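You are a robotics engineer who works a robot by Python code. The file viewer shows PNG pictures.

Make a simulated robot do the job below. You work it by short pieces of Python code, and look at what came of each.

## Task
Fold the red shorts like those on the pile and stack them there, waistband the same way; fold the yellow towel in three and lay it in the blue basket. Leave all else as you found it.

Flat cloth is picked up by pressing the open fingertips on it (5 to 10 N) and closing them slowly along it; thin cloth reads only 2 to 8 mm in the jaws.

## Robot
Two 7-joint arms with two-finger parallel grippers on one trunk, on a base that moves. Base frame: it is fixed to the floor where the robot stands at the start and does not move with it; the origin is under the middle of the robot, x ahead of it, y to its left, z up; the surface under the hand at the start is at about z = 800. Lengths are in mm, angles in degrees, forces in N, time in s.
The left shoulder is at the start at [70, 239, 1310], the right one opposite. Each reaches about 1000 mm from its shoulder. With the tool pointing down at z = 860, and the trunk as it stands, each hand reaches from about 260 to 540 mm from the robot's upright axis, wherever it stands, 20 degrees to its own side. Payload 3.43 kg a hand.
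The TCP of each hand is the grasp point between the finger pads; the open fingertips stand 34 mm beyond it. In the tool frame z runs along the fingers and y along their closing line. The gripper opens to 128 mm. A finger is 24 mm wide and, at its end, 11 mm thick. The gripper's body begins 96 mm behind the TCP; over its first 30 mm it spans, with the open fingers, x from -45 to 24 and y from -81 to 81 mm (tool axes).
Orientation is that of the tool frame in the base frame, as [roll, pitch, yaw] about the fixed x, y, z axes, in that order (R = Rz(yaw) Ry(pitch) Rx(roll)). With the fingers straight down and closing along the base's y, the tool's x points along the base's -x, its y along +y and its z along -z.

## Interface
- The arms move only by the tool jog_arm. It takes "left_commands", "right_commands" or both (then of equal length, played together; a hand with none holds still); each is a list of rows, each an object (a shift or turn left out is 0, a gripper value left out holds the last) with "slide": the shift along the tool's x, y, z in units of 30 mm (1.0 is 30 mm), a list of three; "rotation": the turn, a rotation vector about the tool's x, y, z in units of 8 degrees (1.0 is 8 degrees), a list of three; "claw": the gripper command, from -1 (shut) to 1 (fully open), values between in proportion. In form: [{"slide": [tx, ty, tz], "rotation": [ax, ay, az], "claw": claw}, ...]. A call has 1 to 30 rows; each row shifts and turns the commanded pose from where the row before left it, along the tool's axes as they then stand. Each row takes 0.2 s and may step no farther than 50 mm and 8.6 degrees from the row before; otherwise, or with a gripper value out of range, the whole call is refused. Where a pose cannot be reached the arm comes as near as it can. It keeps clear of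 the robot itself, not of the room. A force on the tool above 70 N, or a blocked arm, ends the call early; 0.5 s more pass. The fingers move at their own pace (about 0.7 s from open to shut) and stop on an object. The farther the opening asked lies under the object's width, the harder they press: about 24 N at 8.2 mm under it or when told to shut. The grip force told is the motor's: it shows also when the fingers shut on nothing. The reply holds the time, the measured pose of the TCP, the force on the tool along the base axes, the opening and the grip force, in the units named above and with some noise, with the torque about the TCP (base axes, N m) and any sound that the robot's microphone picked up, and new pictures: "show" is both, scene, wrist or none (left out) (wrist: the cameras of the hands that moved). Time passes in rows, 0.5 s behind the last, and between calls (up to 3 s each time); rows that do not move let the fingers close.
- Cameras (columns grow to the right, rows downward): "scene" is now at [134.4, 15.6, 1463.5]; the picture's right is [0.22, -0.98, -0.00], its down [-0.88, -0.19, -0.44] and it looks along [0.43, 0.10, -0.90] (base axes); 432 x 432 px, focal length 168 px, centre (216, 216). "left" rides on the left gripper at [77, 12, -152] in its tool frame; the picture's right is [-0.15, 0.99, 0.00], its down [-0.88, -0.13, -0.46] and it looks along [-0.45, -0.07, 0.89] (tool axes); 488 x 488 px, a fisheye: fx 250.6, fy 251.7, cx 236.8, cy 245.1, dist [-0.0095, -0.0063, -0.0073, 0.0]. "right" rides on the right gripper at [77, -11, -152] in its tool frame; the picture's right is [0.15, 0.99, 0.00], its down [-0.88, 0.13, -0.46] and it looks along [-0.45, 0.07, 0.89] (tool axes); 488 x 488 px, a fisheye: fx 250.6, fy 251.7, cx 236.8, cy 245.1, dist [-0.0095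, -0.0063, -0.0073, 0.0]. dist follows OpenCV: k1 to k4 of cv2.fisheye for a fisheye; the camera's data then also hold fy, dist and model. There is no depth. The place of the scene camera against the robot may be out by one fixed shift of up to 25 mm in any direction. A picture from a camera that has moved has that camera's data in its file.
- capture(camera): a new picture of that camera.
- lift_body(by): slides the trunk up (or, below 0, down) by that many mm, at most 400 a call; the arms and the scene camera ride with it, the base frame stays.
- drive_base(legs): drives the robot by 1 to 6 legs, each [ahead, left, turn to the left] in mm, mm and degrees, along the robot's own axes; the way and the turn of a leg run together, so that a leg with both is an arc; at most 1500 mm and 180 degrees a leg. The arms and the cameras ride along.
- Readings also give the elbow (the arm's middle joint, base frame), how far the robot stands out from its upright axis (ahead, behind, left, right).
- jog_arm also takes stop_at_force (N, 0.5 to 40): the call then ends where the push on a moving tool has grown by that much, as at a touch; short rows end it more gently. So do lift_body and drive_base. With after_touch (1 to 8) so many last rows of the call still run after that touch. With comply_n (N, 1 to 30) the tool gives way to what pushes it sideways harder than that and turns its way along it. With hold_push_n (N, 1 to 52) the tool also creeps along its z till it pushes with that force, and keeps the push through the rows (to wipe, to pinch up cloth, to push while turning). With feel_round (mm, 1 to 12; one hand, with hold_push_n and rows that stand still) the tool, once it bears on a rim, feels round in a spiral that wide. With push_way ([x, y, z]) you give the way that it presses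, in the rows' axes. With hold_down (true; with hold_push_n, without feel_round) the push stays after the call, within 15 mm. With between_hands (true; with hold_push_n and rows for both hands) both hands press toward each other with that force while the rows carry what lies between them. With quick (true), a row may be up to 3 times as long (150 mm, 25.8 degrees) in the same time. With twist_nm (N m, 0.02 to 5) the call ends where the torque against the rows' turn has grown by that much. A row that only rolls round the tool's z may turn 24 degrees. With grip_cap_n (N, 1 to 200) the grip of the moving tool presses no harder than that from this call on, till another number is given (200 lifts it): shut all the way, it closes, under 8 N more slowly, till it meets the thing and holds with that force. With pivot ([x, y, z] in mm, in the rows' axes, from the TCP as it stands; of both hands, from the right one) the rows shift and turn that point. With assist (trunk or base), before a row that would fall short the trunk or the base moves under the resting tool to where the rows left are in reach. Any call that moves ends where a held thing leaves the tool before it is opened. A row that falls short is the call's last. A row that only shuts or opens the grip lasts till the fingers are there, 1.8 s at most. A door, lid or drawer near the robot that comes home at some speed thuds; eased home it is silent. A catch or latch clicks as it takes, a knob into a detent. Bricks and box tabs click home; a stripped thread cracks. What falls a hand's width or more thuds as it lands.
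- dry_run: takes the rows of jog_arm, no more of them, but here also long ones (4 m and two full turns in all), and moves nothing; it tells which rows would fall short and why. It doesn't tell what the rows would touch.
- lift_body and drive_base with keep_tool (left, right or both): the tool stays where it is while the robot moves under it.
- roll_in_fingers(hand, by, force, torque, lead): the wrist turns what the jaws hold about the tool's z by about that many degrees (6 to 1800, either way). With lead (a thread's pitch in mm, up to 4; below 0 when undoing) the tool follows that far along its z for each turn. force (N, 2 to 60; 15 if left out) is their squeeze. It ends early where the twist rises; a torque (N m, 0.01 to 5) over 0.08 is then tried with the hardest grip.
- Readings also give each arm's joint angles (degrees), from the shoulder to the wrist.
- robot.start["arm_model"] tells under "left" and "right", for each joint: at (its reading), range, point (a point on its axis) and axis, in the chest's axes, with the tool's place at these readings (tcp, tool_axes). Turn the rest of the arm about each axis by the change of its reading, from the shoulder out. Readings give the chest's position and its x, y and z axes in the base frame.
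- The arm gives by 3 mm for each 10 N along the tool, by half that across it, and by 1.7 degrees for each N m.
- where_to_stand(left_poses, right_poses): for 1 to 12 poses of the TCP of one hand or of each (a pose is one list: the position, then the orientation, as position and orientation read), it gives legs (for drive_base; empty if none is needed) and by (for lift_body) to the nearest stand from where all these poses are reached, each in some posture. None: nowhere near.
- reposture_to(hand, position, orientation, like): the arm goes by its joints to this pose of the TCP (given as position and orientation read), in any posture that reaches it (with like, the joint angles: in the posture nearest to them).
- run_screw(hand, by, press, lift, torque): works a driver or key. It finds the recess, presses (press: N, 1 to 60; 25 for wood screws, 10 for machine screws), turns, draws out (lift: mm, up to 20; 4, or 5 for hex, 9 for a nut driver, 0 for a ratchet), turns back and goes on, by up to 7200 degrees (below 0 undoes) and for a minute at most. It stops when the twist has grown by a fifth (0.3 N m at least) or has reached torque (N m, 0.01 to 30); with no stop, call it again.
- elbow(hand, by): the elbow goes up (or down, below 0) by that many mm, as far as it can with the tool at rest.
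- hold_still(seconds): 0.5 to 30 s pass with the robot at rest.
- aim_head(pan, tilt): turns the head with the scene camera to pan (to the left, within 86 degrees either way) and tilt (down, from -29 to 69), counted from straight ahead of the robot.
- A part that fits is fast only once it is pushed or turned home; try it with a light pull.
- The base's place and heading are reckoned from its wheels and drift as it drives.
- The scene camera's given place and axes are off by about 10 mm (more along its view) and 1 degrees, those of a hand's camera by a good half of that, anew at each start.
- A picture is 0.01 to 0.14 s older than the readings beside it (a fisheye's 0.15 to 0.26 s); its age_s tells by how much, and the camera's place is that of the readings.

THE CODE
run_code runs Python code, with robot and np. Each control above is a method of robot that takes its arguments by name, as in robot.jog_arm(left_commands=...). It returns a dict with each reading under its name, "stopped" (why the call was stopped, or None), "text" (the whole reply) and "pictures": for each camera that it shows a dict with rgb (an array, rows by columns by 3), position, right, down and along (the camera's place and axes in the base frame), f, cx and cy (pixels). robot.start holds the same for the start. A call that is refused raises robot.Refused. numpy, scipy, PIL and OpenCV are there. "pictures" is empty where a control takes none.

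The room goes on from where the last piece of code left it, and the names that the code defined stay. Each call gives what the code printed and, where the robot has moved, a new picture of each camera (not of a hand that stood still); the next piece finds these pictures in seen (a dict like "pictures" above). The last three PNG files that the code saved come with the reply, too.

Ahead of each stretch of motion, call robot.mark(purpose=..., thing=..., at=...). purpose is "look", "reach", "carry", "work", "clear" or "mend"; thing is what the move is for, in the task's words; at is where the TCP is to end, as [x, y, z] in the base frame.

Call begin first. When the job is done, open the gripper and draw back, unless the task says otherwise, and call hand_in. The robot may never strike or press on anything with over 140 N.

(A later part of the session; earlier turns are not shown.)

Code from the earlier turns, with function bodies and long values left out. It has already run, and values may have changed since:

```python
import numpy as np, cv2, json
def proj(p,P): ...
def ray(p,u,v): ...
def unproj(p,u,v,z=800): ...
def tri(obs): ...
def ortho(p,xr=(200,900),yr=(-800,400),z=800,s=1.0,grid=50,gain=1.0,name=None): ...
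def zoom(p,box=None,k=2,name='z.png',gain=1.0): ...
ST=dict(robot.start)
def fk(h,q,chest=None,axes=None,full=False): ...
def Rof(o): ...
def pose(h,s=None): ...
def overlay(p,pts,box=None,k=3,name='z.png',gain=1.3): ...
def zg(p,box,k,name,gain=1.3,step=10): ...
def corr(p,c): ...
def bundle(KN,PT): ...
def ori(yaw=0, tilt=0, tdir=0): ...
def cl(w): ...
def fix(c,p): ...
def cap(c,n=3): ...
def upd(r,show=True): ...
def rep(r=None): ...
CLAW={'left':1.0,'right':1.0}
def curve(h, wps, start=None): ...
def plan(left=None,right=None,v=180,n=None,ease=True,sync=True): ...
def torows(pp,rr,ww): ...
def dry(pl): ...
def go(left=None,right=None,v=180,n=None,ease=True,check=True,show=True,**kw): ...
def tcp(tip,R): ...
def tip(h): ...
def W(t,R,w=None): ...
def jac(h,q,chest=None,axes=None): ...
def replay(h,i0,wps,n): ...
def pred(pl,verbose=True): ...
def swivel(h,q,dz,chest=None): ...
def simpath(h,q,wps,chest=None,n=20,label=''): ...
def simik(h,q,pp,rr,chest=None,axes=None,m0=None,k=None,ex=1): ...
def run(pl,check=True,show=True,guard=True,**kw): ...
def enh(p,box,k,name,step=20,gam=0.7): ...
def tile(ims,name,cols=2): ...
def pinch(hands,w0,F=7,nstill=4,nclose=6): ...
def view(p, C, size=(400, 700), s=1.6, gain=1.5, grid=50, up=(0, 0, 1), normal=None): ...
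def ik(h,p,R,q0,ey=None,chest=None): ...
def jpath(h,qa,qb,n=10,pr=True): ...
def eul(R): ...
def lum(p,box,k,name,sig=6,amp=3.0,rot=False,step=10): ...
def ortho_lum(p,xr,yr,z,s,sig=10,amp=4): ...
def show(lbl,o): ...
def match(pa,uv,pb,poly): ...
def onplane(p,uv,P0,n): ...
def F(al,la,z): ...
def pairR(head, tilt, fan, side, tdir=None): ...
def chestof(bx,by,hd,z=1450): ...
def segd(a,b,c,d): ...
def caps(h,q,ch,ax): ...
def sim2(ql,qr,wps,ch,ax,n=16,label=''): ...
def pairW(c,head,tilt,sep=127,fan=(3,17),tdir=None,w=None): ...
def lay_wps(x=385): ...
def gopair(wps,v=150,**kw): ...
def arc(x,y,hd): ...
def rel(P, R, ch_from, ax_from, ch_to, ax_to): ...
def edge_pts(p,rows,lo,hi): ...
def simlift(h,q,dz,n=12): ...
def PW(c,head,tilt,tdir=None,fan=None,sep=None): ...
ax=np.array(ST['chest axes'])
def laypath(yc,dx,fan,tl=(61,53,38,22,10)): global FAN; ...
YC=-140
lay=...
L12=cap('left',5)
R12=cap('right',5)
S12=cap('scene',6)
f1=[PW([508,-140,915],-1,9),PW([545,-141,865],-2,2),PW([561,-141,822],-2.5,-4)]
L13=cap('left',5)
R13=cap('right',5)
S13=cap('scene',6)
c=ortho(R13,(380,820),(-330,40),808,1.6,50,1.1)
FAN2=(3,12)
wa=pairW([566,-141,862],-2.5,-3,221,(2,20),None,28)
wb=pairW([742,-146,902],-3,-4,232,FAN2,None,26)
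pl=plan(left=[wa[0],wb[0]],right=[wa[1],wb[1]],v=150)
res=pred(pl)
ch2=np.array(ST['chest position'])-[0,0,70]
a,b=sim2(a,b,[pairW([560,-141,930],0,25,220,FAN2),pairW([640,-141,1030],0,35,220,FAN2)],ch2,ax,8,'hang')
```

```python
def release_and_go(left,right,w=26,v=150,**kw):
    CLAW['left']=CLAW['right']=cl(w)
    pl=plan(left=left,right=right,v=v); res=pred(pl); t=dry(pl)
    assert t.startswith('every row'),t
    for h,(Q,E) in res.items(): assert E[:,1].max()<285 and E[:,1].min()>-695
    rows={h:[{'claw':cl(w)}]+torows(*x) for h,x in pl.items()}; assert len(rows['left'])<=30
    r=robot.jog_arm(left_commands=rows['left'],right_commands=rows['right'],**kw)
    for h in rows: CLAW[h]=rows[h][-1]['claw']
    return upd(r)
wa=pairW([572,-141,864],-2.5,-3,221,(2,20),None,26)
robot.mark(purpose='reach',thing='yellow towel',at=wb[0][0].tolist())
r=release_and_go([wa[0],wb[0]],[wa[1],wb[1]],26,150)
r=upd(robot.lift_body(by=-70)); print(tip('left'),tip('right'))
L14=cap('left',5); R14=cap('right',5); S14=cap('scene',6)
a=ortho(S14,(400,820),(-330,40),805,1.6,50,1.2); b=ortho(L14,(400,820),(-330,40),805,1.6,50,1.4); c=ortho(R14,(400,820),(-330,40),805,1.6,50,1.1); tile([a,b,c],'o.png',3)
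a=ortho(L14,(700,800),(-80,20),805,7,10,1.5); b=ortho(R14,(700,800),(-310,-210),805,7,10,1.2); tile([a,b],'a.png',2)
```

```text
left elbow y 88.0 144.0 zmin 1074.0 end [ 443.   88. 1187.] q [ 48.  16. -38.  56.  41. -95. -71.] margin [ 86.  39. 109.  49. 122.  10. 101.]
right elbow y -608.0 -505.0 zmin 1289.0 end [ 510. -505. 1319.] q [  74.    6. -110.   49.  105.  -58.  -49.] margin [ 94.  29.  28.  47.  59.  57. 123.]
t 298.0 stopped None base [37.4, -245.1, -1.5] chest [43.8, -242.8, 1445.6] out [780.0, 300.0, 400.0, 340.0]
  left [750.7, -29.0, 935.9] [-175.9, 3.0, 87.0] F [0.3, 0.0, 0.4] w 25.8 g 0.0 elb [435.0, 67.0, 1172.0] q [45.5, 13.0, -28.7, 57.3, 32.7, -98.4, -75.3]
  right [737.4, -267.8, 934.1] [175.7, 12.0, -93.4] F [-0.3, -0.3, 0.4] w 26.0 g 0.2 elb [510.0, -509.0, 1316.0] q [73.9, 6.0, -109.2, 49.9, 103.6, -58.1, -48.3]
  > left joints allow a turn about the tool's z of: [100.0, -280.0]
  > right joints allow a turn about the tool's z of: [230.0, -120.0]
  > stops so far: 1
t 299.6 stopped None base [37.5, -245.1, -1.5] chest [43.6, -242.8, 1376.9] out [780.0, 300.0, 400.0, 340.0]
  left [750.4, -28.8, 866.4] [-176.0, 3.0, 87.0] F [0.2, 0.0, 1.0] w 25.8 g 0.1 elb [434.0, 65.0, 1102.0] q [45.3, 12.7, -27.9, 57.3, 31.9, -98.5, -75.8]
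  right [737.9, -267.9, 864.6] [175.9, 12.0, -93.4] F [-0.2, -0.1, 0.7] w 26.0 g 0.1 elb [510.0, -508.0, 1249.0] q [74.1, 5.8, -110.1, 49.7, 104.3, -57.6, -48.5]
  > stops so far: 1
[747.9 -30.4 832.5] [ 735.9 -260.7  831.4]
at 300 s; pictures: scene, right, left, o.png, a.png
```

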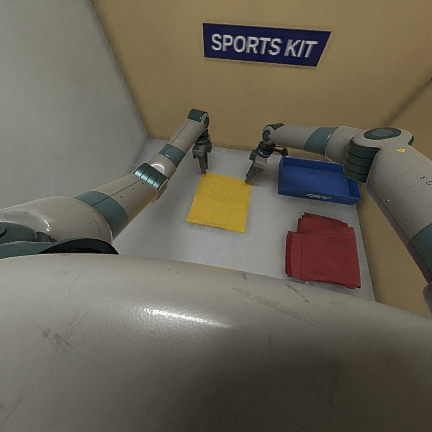

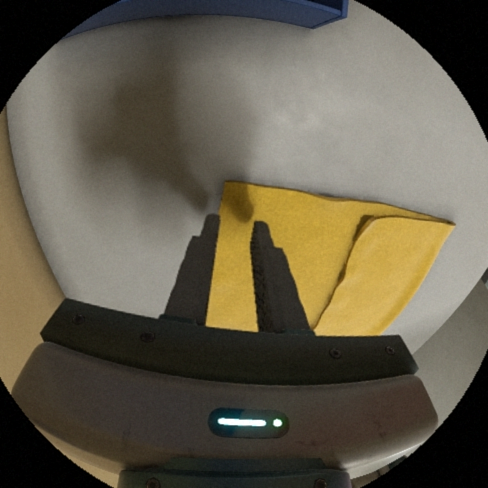

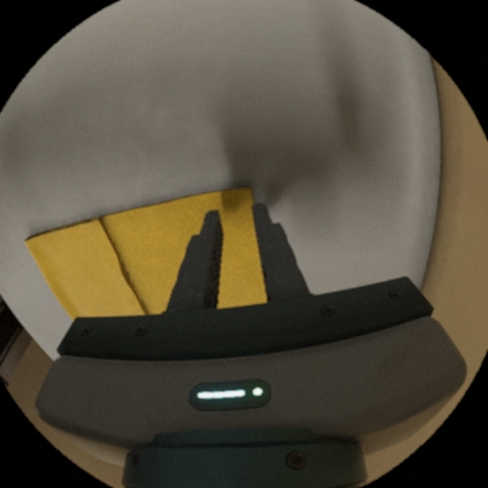

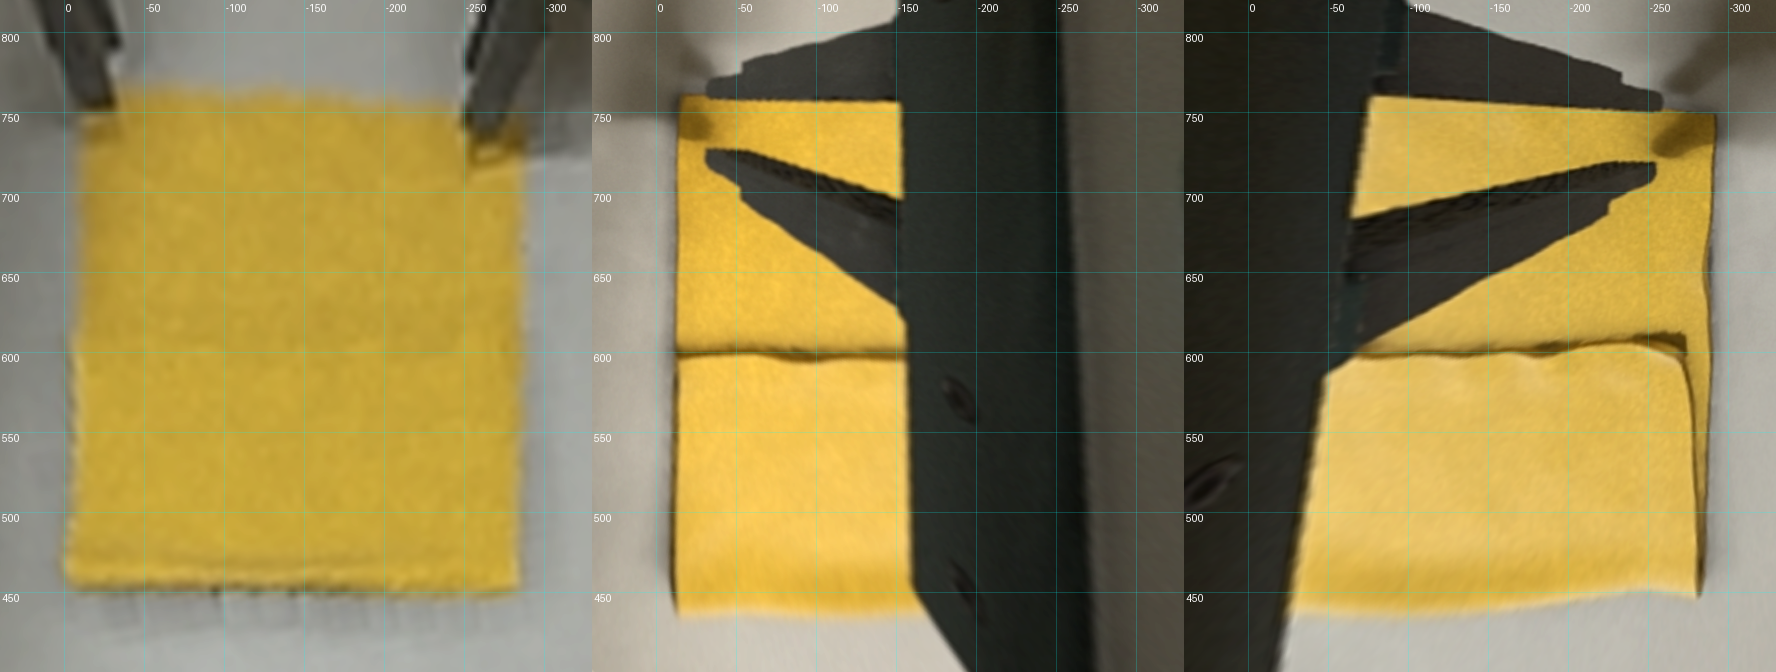

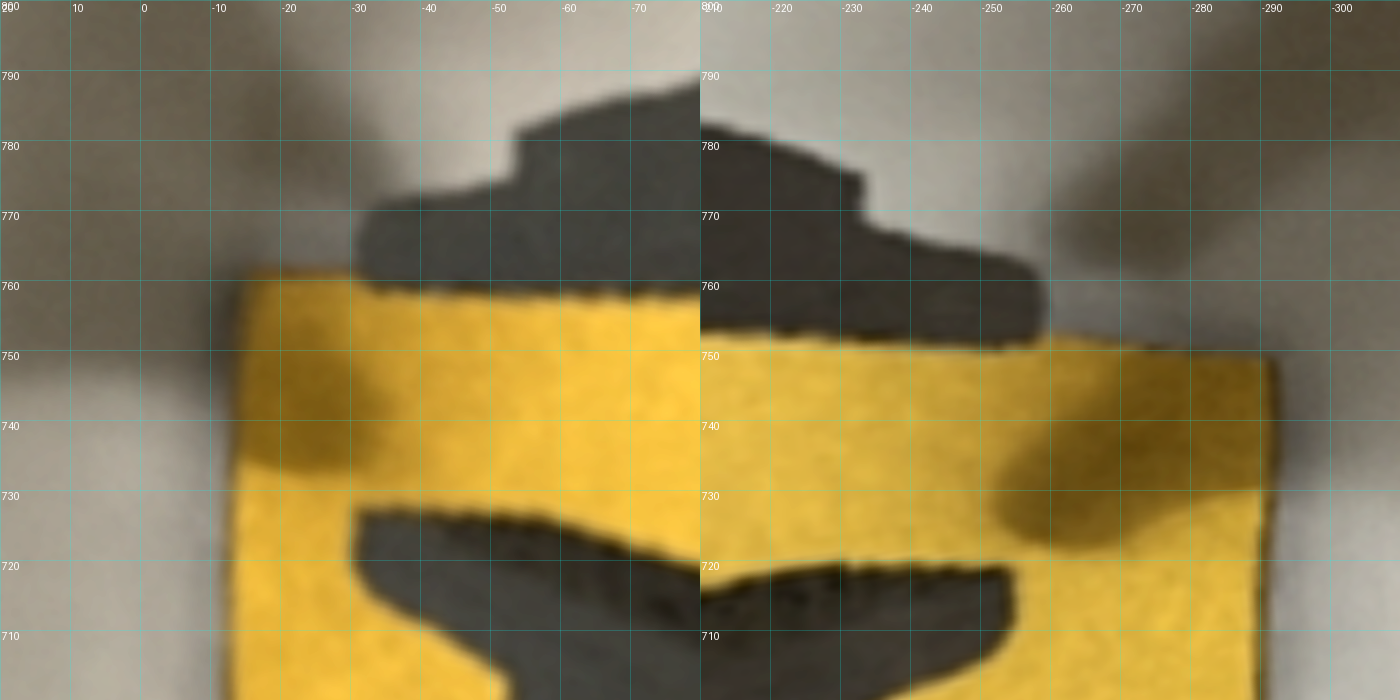

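```python
def pinch2(hands,seq,F=7,nstill=4):
    kw={h+'_commands':[{'claw':cl(seq[0])}]*nstill+[{'claw':cl(w)} for w in seq[1:]]+[{'claw':-1}]*2 for h in hands}
    r=robot.jog_arm(hold_push_n=F,**kw)
    for h in hands: CLAW[h]=-1
    return upd(r)
Rl=pairR(-2,-4,3,1); Rr=pairR(-4,-4,12,-1)
robot.mark(purpose='reach',thing='yellow towel',at=tcp([752,-31,806],Rl).tolist())
r=go(left=[W([752,-31,807.5],Rl,26)],right=[W([742,-273,809],Rr,26)],v=50,n=4); print(tip('left'),tip('right'))
r=pinch2(['left','right'],(26,20,14,9),F=6); print(tip('left'),tip('right'))
L15=cap('left',5); R15=cap('right',5)
a=zg(L15,(180,160,290,270),7,'a.png',2.0); b=zg(R15,(180,170,290,280),7,'b.png',1.6); tile([a,b],'a.png',2)
```

```text
t 301.7 stopped None base [37.5, -245.1, -1.5] chest [43.8, -242.8, 1376.9] out [790.0, 300.0, 390.0, 330.0]
  left [755.4, -29.9, 840.9] [-175.8, 3.0, 88.1] F [0.7, -0.2, 0.9] w 25.8 g 0.1 elb [438.0, 55.0, 1104.0] q [46.0, 11.3, -28.2, 51.1, 31.2, -94.0, -76.7]
  right [743.2, -280.2, 841.9] [175.6, 11.9, -95.0] F [-0.1, -0.3, 0.6] w 26.0 g 0.1 elb [504.0, -502.0, 1231.0] q [71.5, 5.1, -109.0, 44.7, 104.4, -57.5, -51.2]
  > left joints allow a turn about the tool's z of: [100.0, -280.0]
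  > right joints allow a turn about the tool's z of: [230.0, -120.0]
  > stops so far: 1
[752.9 -31.6 807. ] [ 741.2 -273.   808.7]
t 309.0 stopped None base [37.5, -245.1, -1.5] chest [42.2, -243.1, 1376.9] out [790.0, 300.0, 390.0, 330.0]
  left [754.8, -30.6, 840.7] [-175.9, 3.4, 88.0] F [-0.5, -1.2, 6.0] w 2.5 g 23.9 elb [438.0, 55.0, 1104.0] q [46.0, 11.3, -28.1, 50.9, 31.5, -93.7, -77.0]
  right [743.4, -278.5, 838.0] [175.9, 12.2, -95.0] F [1.0, 0.0, 6.4] w 8.8 g 3.3 elb [503.0, -498.0, 1226.0] q [70.8, 4.7, -108.5, 43.5, 104.1, -57.2, -51.8]
  > left joints allow a turn about the tool's z of: [100.0, -280.0]
  > right joints allow a turn about the tool's z of: [230.0, -120.0]
  > stops so far: 1
[752.3 -32.5 806.8] [ 741.6 -271.1  804.9]
at 309 s; pictures: scene, right, left, b.png, a.png
```

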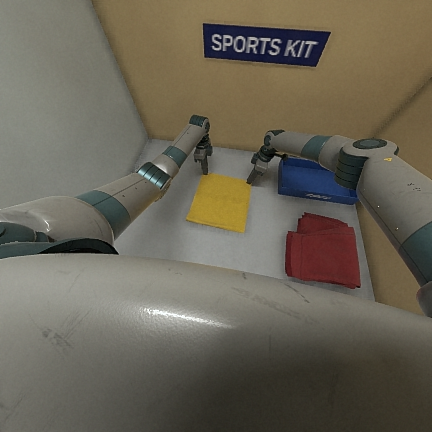

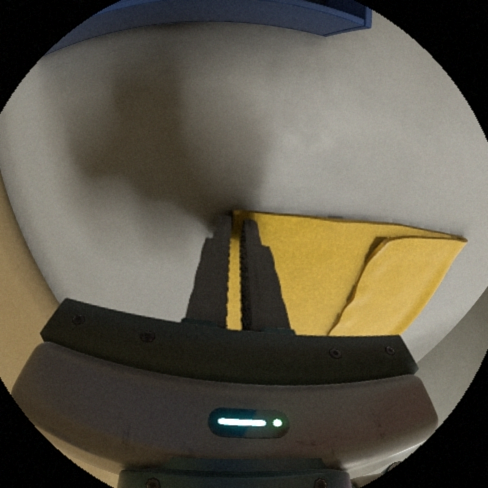

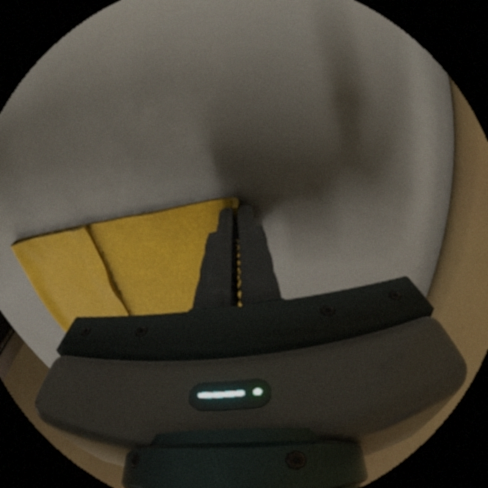

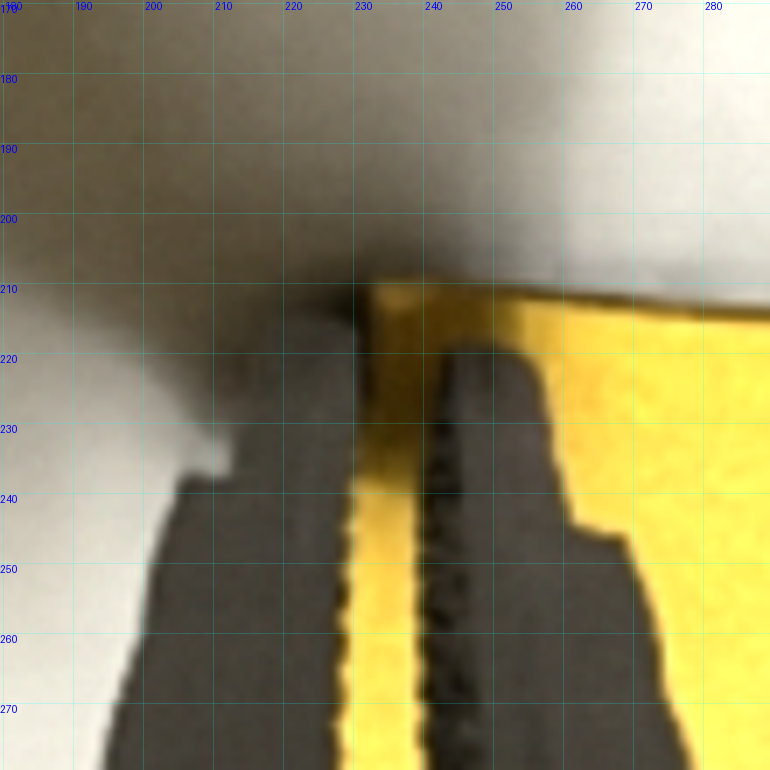

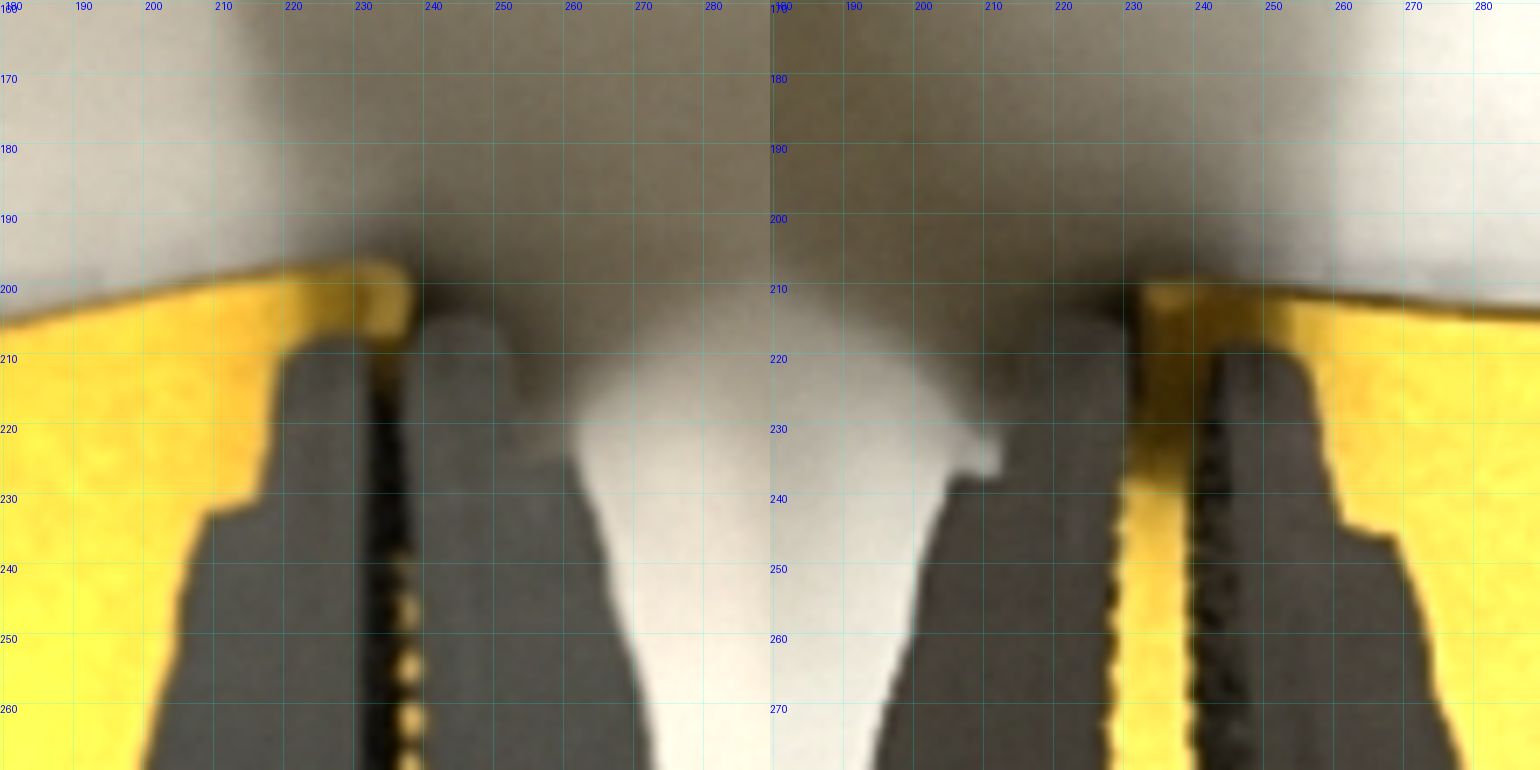

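```python
r=upd(robot.jog_arm(right_commands=[{'claw':-1}]*3,hold_push_n=6)); print(r['text'][:300])
R15=cap('right',5); zg(R15,(180,170,290,280),7,'b.png',1.6)
```

```text
t 309.8 stopped None base [37.5, -245.1, -1.5] chest [42.3, -243.1, 1376.9] out [790.0, 300.0, 390.0, 330.0]
  left [754.8, -30.6, 840.8] [-175.9, 3.4, 88.0] F [-0.3, -1.3, 5.5] w 2.5 g 24.2 elb [438.0, 55.0, 1104.0] q [45.9, 11.3, -28.1, 51.0, 31.5, -93.7, -77.0]
  right [743.4, -278.5, 838.0] [175.9, 12.1, -95.0] F [1.0, 0.3, 6.1] w 8.8 g 3.4 elb [503.0, -498.0, 1226.0] q [70.8, 4.7, -108.5, 43.5, 104.1, -57.2, -51.8]
  > right joints allow a turn about the tool's z of: [230.0, -120.0]
  > stops so far: 1
t: 309.8
left_position: [754.8, -30.6, 840.8]
left_orientation: [-175.9, 3.4, 88.0]
left_contact_force: [-0.3, -1.3, 5.5]
left_mean force: [-0.43, -1.29, 5.75]
left_torque: [-0.02, 0.14, 0.01]
left_gripper_width: 2.5
left_gripper_force: 24.2
left_joint angles: [45.9, 11.3, -28.1, 51.0, 31.5, -93.7,
at 310 s; pictures: scene, b.png
```

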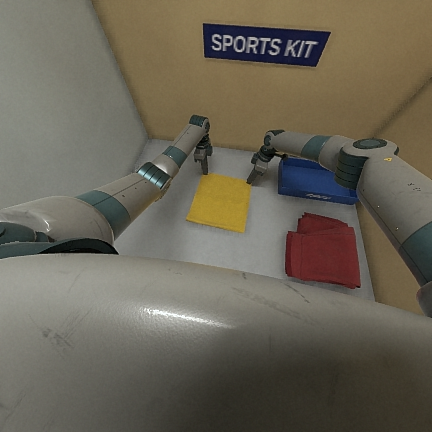

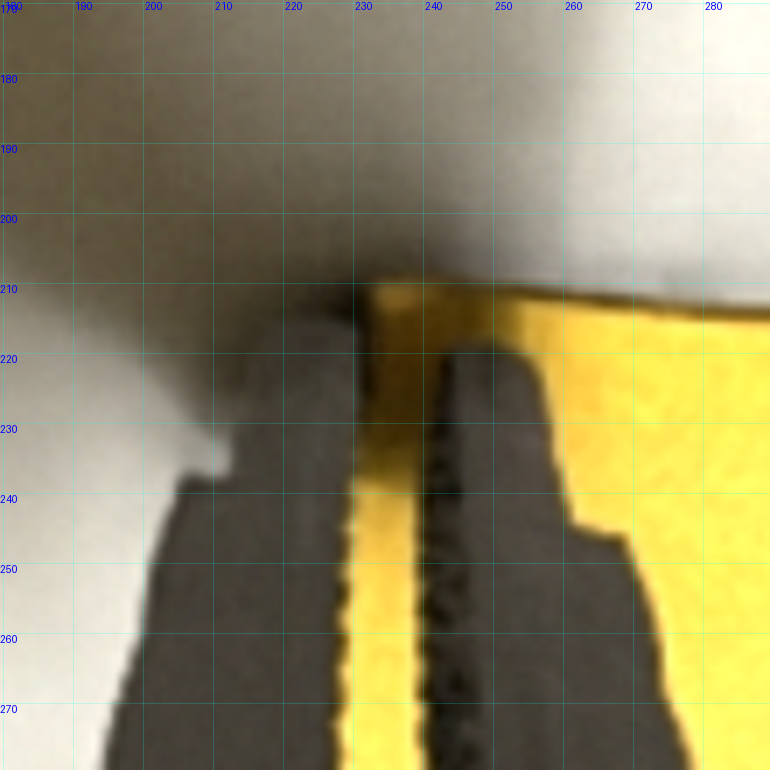

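```python
robot.mark(purpose='mend',thing='yellow towel',at=pose('right')[0].tolist())
r=upd(robot.jog_arm(right_commands=[{'claw':cl(14)}]+[{'claw':-1}]*3,hold_push_n=7)); print(tip('right'))
R15=cap('right',5); zg(R15,(180,170,290,280),7,'b.png',1.6)
```

```text
t 311.6 stopped None base [37.4, -245.1, -1.5] chest [42.0, -243.0, 1377.0] out [790.0, 300.0, 390.0, 330.0]
  left [754.7, -30.5, 840.8] [-176.0, 3.4, 88.0] F [-0.2, -1.7, 5.6] w 2.5 g 24.2 elb [438.0, 55.0, 1104.0] q [45.9, 11.3, -28.1, 50.9, 31.5, -93.7, -77.0]
  right [742.8, -277.4, 838.9] [176.0, 11.9, -95.0] F [-0.1, 1.0, 7.6] w 2.0 g 24.9 elb [503.0, -498.0, 1227.0] q [70.9, 4.6, -108.7, 43.8, 103.9, -57.2, -51.2]
  > right joints allow a turn about the tool's z of: [230.0, -120.0]
  > stops so far: 1
[ 741.  -270.2  805.7]
at 312 s; pictures: scene, right, b.png
```

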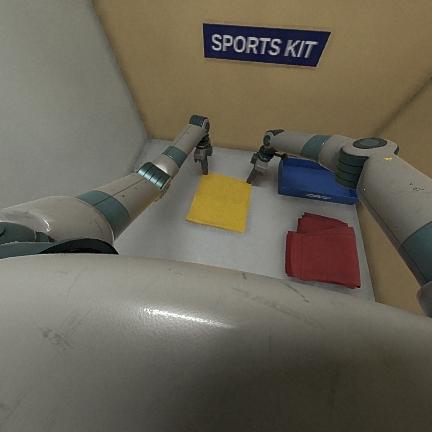

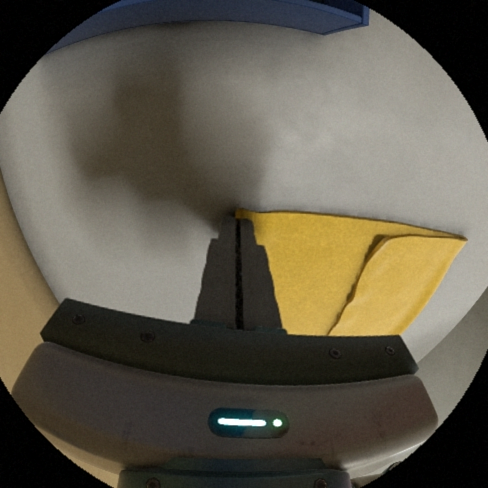

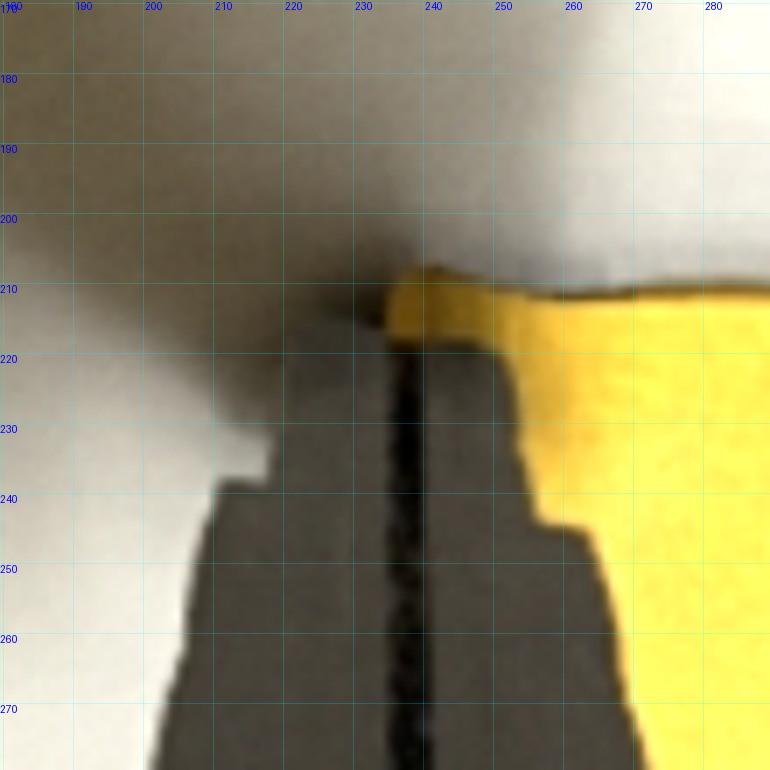

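```python
SEP=237; FAN=(3,12)
f2=[PW([722,-150,855],-3,-2),PW([655,-149,903],-1.5,4),PW([582,-148,912],0,10),PW([518,-147,882],1,15),PW([476,-146,829],1.5,18)]
pl=plan(left=[w[0] for w in f2],right=[w[1] for w in f2],v=110); res=pred(pl); print(dry(pl))
assert res['left'][1][:,1].max()<282 and res['right'][1][:,1].min()>-695
robot.mark(purpose='work',thing='yellow towel',at=f2[-1][0][0].tolist())
r=run(pl,guard=False); print(tip('left'),tip('right'))
L16=cap('left',5); R16=cap('right',5); S16=cap('scene',6)
a=ortho(S16,(390,680),(-330,40),812,1.6,50,1.2); b=ortho(L16,(390,680),(-330,40),812,1.6,50,1.4); c=ortho(R16,(390,680),(-330,40),812,1.6,50,1.1); tile([a,b,c],'o.png',3)
a=zg(L16,(170,150,390,260),5,'a.png',1.7); b=zg(R16,(90,160,310,270),5,'b.png',1.3); tile([a,b],'a.png',1)
```

```text
left elbow y 60.0 267.0 zmin 1055.0 end [ 201.  267. 1055.] q [ 10.  43. -47. 129.  22. -89. -30.] margin [ 76.  35. 100.  15. 121.   8.  96.]
right elbow y -615.0 -503.0 zmin 1234.0 end [ 487. -608. 1238.] q [  73.   19. -125.  120.   29.  -63.   30.] margin [ 82.  29.  22.  24.  60.  52. 122.]
every row is in reach
t 316.4 stopped None base [37.5, -245.1, -1.5] chest [41.0, -242.6, 1376.1] out [540.0, 300.0, 590.0, 440.0]
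  left [462.1, -26.0, 858.5] [162.1, 2.8, 90.5] F [0.9, -0.1, -0.3] w 2.5 g 23.3 elb [190.0, 256.0, 1045.0] q [8.1, 41.0, -43.4, 128.4, 21.6, -89.2, -32.8]
  right [468.7, -272.1, 857.3] [-161.9, 11.5, -84.8] F [-0.1, 1.1, 1.3] w 2.0 g 23.5 elb [482.0, -615.0, 1228.0] q [71.4, 20.0, -123.6, 119.4, 29.0, -63.3, 27.8]
  > left joints allow a turn about the tool's z of: [210.0, -160.0]
  > right joints allow a turn about the tool's z of: [240.0, -230.0]
  > stops so far: 1
[472.6 -27.5 826.2] [ 478.6 -264.7  825.6]
at 316 s; pictures: scene, right, left, o.png, b.png, a.png
```

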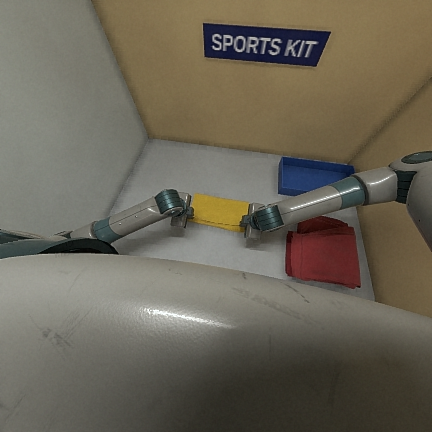

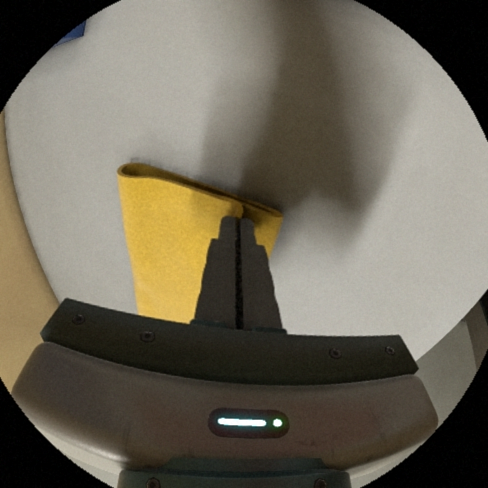

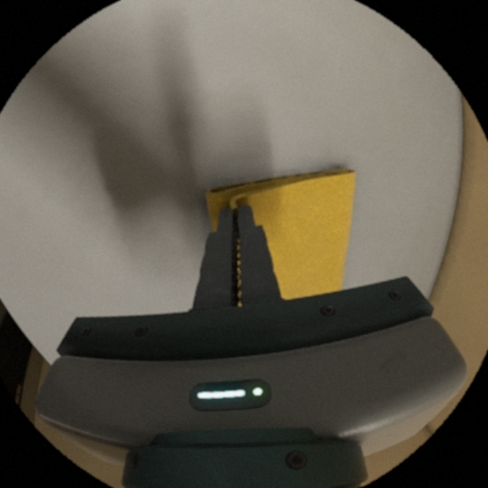

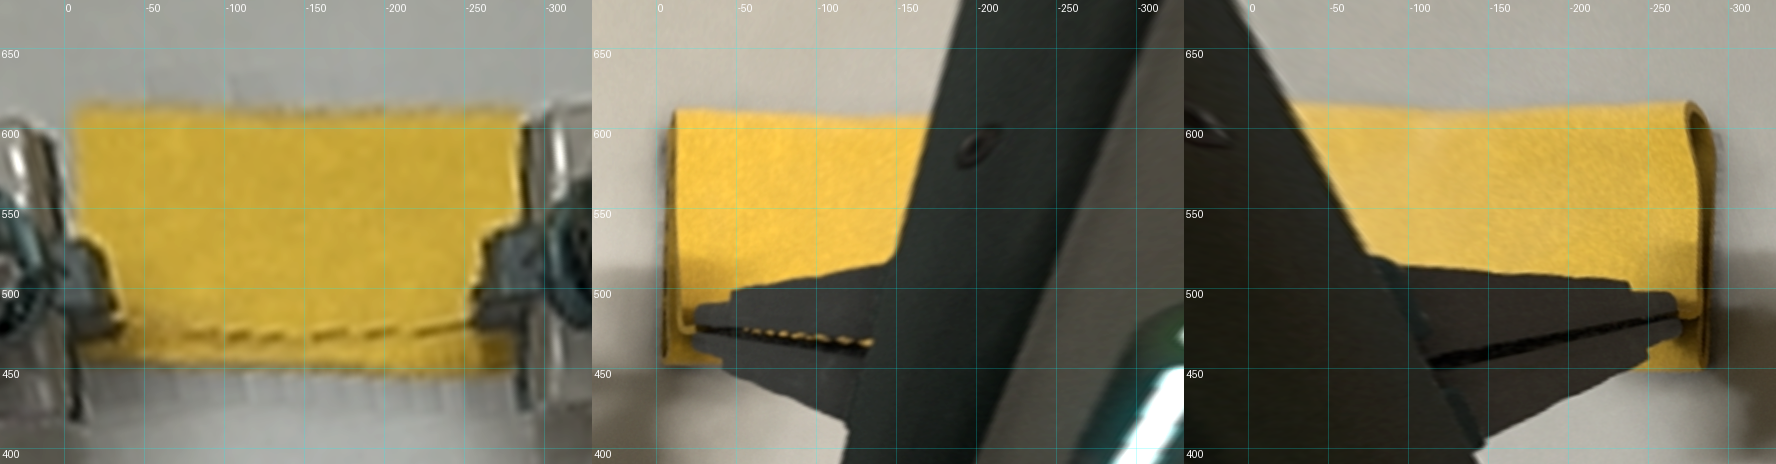

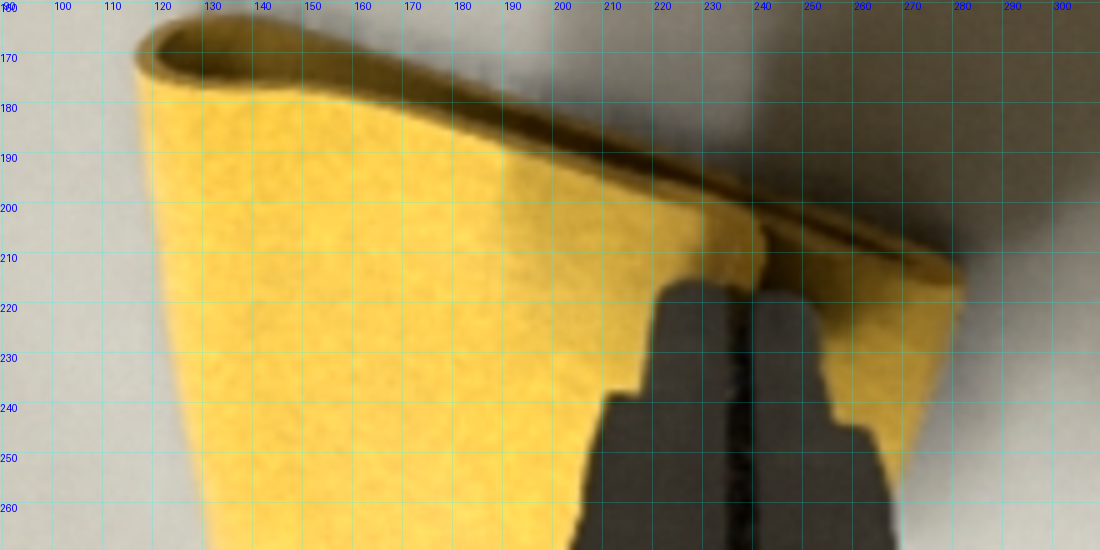

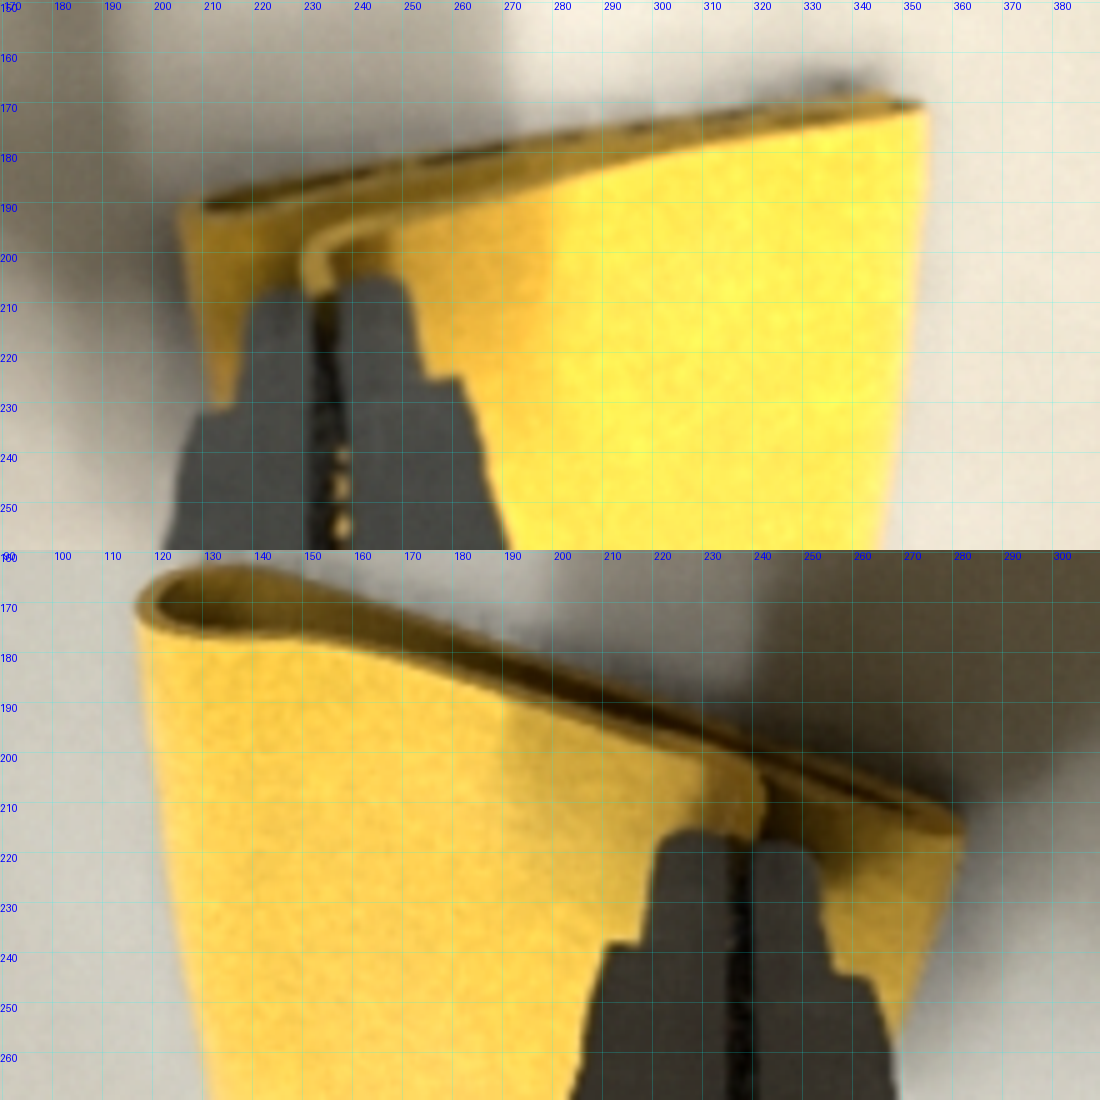

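```python
ch=np.array(ST['chest position']); ax=np.array(ST['chest axes']); S2_=203; F2=(2,2)
def P2(c,head,tilt,tdir=None,fan=None): return pairW(c,head,tilt,S2_,fan or F2,tdir)
a0,b0=sim2(ST['left_joint angles'],ST['right_joint angles'],[P2([470,-142,812],0,18)],ch,ax,6,'pinch'); print(a0,b0)
a1,b1=sim2(a0,b0,[P2([540,-160,900],0,24),P2([640,-200,990],4,33),P2([760,-260,1040],12,42)],ch,ax,12,'lift'); print(a1,b1)
for bx,by,hd,z in ((37.5,-245,-20,1376),(37.5,-245,-25,1376),(37.5,-290,-15,1376),(37.5,-245,-15,1376),(37.5,-245,-20,1300)):
    c2,x2=chestof(bx,by,hd,z); print('--',bx,by,hd,z, (fk('left',a1,c2,x2)[0]).round(),(fk('right',b1,c2,x2)[0]).round(),fk('right',b1,c2,x2,True)[2][3].round())
    a,b=sim2(a1,b1,[P2([860,-582,1030],0,46,-10)],c2,x2,10,'over'); print('   ',a,b)
    a,b=sim2(a,b,[P2([878,-582,950],0,42,-6),P2([830,-582,885],0,31,-3),P2([760,-582,824],0,15)],c2,x2,12,'lay'); print('   ',a,b)
```

```text
pinch | l ey 244..255 ez 1034 marg 16(J4) | r ey -598..-539 ez 1214 marg 24(J3) | gap 118
[  8.5  38.7 -45.6 126.   19.1 -89.  -33.7] [  69.8   10.  -122.9  113.6   36.9  -74.5   30.8]
lift | l ey 90..239 ez 1036 marg 10(J6) | r ey -678..-547 ez 1238 marg 25(J4) | gap 118
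[  46.1   17.1  -53.4  108.7    9.9 -103.2  -24.9] [  95.5   29.5 -120.1  103.4   39.4  -47.7   -1.6]
-- 37.5 -245 -20 1376 [ 707. -388. 1067.] [ 684. -592. 1067.] [ 320. -799. 1399.]
over | l ey -138..-62 ez 1106 marg 14(J6) | r ey -795..-728 ez 1381 marg 19(J3) | gap 118
    [ 53.8   7.3 -51.8  75.9   7.5 -79.4 -23.8] [  93.1   16.7 -128.1   63.2   62.3  -24.7  -31.9]
lay | l ey -200..-145 ez 1120 marg 21(J2) | r ey -712..-662 ez 1235 marg 19(J3) | gap 117
    [ 50.1  -2.5 -49.3  48.8  22.8 -78.7 -32.1] [  72.2    8.5 -114.4   28.7  108.4  -47.   -91.8]
-- 37.5 -245 -25 1376 [ 692. -445. 1067.] [ 651. -647. 1067.] [ 271. -822. 1399.]
over | l ey -133..-99 ez 1106 marg 14(J6) | r ey -813..-707 ez 1370 marg 19(J3) | gap 117
    [ 51.7  13.5 -49.5  81.6   7.7 -82.2 -22.4] [  91.5    8.8 -127.9   55.7   72.2  -23.1  -41.9]
lay | l ey -188..-140 ez 1104 marg 27(J2) | r ey -690..-511 ez 1207 marg -19(J4) | gap 91
    [ 47.4   4.4 -47.5  57.1  23.3 -82.1 -29.5] [  65.7  -15.8 -100.6  -17.1  111.1  -56.4 -121.4]
-- 37.5 -290 -15 1376 [ 717. -374. 1067.] [ 712. -579. 1067.] [ 367. -818. 1399.]
over | l ey -146..-67 ez 1106 marg 14(J6) | r ey -815..-777 ez 1386 marg 21(J3) | gap 118
    [ 53.5   6.5 -52.9  77.4   9.  -78.2 -26.2] [  93.7   22.4 -125.9   72.7   50.4  -31.6  -19.6]
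lay | l ey -207..-153 ez 1115 marg 20(J2) | r ey -763..-734 ez 1266 marg 19(J3) | gap 118
    [ 49.4  -2.7 -51.3  51.4  23.8 -79.1 -34.4] [  76.7   16.6 -121.2   47.4  102.6  -41.   -73.7]
-- 37.5 -245 -15 1376 [ 717. -329. 1067.] [ 712. -534. 1067.] [ 367. -773. 1399.]
over | l ey -144..-27 ez 1106 marg 14(J6) | r ey -773..-746 ez 1388 marg 19(J3) | gap 118
    [ 55.7   1.  -54.   69.8   7.5 -76.2 -25. ] [  94.1   24.7 -128.    69.7   54.8  -26.9  -25.1]
lay | l ey -215..-152 ez 1146 marg 13(J2) | r ey -732..-699 ez 1257 marg 18(J3) | gap 118
    [ 53.7  -9.6 -53.3  38.4  24.9 -73.7 -34.3] [  75.2   18.3 -118.9   41.9  106.7  -42.4  -82.9]
-- 37.5 -245 -20 1300 [ 707. -388.  991.] [ 684. -592.  991.] [ 320. -799. 1323.]
over | l ey -144..-64 ez 1034 marg 13(J6) | r ey -795..-737 ez 1330 marg 20(J3) | gap 118
    [ 58.9   7.3 -49.9  79.8  11.1 -86.9 -25.9] [ 100.    18.5 -127.1   67.6   70.4  -28.5  -38.2]
lay | l ey -187..-148 ez 1058 marg 23(J2) | r ey -726..-707 ez 1228 marg 20(J3) | gap 118
    [ 52.4  -0.2 -47.9  59.7  24.5 -89.7 -30.6] [  81.8   14.5 -118.3   45.4  106.3  -48.1  -81.2]
at 316 s; pictures: none, as the robot has not moved
```

```python
def elb(h,q,c,x): return fk(h,q,c,x,True)[2][3].round()
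for sw in (0,-150,-230):
  for hd,td in ((-1.5,-35),(-9,-28),(-14,-25)):
    a1,b1=sim2(a0,b0,[P2([540,-150,900],0,24),P2([640,-165,990],2,33),P2([760,-190,1040],5,42,-10)],ch,ax,10,'lift') if hd==-1.5 else (a1,b1_)
    b1_=b1
    bs=swivel('right',b1,sw) if sw else b1
    c2,x2=chestof(37.5,-245,hd,1376); c2=c2+[0,3,0]; print('--',sw,hd,td,elb('right',bs,ch,ax),elb('right',bs,c2,x2))
    a,b=sim2(a1,bs,[P2([860,-582,1030],0,48,td)],c2,x2,10,'over')
    a,b=sim2(a,b,[P2([878,-582,950],0,44,td),P2([830,-582,885],0,34,td*1.2),P2([760,-582,824],0,21,td*1.5)],c2,x2,12,'lay'); print('   ',a,b)
```

```text
lift | l ey 180..240 ez 1037 marg 14(J6) | r ey -586..-546 ez 1241 marg 26(J3) | gap 116
-- 0 -1.5 -35 [ 521. -561. 1398.] [ 521. -561. 1399.]
over | l ey -118..148 ez 1085 marg 12(J2) | r ey -728..-587 ez 1394 marg 19(J3) | gap 99
lay | l ey -220..-127 ez 1166 marg -2(J2) | r ey -717..-691 ez 1293 marg 19(J3) | gap 100
    [ 59.7 -25.4 -55.2  10.8  47.1 -50.2 -56.8] [  79.6   33.8 -125.6   64.3   75.6  -47.6  -45.3]
-- 0 -9 -28 [ 521. -561. 1398.] [ 476. -622. 1399.]
over | l ey -120..105 ez 1087 marg 19(J2) | r ey -728..-640 ez 1390 marg 20(J3) | gap 106
lay | l ey -164..-126 ez 1126 marg 13(J2) | r ey -716..-686 ez 1283 marg 20(J3) | gap 107
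    [ 50.2  -9.8 -51.3  42.9  30.7 -63.4 -40.4] [  78.9   24.6 -125.5   58.    79.3  -43.7  -50.6]
-- 0 -14 -25 [ 521. -561. 1398.] [ 441. -658. 1399.]
over | l ey -119..73 ez 1087 marg 25(J2) | r ey -723..-671 ez 1381 marg 21(J3) | gap 109
lay | l ey -159..-124 ez 1098 marg 18(J2) | r ey -709..-675 ez 1272 marg 20(J3) | gap 110
    [ 45.8  -4.6 -44.9  52.3  24.  -68.8 -38.3] [  77.7   17.9 -124.4   51.8   83.1  -42.7  -56.6]
lift | l ey 180..240 ez 1037 marg 14(J6) | r ey -586..-546 ez 1241 marg 26(J3) | gap 116
-- -150 -1.5 -35 [ 494. -593. 1248.] [ 494. -593. 1249.]
over | l ey -118..148 ez 1085 marg 12(J2) | r ey -757..-621 ez 1254 marg 28(J6) | gap 99
lay | l ey -220..-127 ez 1166 marg -2(J2) | r ey -745..-716 ez 1218 marg 49(J6) | gap 100
    [ 59.7 -25.4 -55.2  10.8  47.1 -50.2 -56.8] [ 63.2  38.  -89.4  64.3  56.2 -63.6 -54. ]
-- -150 -9 -28 [ 494. -593. 1248.] [ 445. -650. 1249.]
over | l ey -120..105 ez 1087 marg 19(J2) | r ey -755..-669 ez 1253 marg 30(J6) | gap 106
lay | l ey -164..-126 ez 1126 marg 13(J2) | r ey -741..-708 ez 1209 marg 50(J2) | gap 107
    [ 50.2  -9.8 -51.3  42.9  30.7 -63.4 -40.4] [ 64.3  28.7 -89.5  58.   56.9 -59.8 -58.8]
-- -150 -14 -25 [ 494. -593. 1248.] [ 408. -684. 1249.]
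over | l ey -119..73 ez 1087 marg 25(J2) | r ey -747..-697 ez 1253 marg 30(J6) | gap 109
lay | l ey -159..-124 ez 1098 marg 18(J2) | r ey -731..-693 ez 1204 marg 43(J2) | gap 110
    [ 45.8  -4.6 -44.9  52.3  24.  -68.8 -38.3] [ 64.8  21.6 -89.1  51.8  58.1 -57.9 -63.5]
lift | l ey 180..240 ez 1037 marg 14(J6) | r ey -586..-546 ez 1241 marg 26(J3) | gap 116
-- -230 -1.5 -35 [ 463. -573. 1167.] [ 464. -573. 1168.]
over | l ey -118..148 ez 1085 marg 12(J2) | r ey -745..-601 ez 1173 marg 21(J6) | gap 99
lay | l ey -220..-127 ez 1166 marg -2(J2) | r ey -733..-706 ez 1166 marg 43(J6) | gap 100
    [ 59.7 -25.4 -55.2  10.8  47.1 -50.2 -56.8] [ 52.2  36.1 -65.8  64.3  43.6 -72.3 -61.8]
-- -230 -9 -28 [ 463. -573. 1167.] [ 417. -626. 1168.]
over | l ey -120..105 ez 1087 marg 19(J2) | r ey -741..-646 ez 1173 marg 23(J6) | gap 106
lay | l ey -164..-126 ez 1126 marg 13(J2) | r ey -727..-696 ez 1162 marg 47(J6) | gap 107
    [ 50.2  -9.8 -51.3  42.9  30.7 -63.4 -40.4] [ 55.1  27.1 -67.5  58.   43.7 -67.9 -66.3]
-- -230 -14 -25 [ 463. -573. 1167.] [ 382. -658. 1168.]
over | l ey -119..73 ez 1087 marg 25(J2) | r ey -731..-672 ez 1173 marg 23(J6) | gap 109
lay | l ey -159..-124 ez 1098 marg 18(J2) | r ey -716..-681 ez 1164 marg 41(J2) | gap 110
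    [ 45.8  -4.6 -44.9  52.3  24.  -68.8 -38.3] [ 57.   20.1 -68.4  51.8  44.3 -65.3 -70.2]
at 316 s; pictures: none, as the robot has not moved
```

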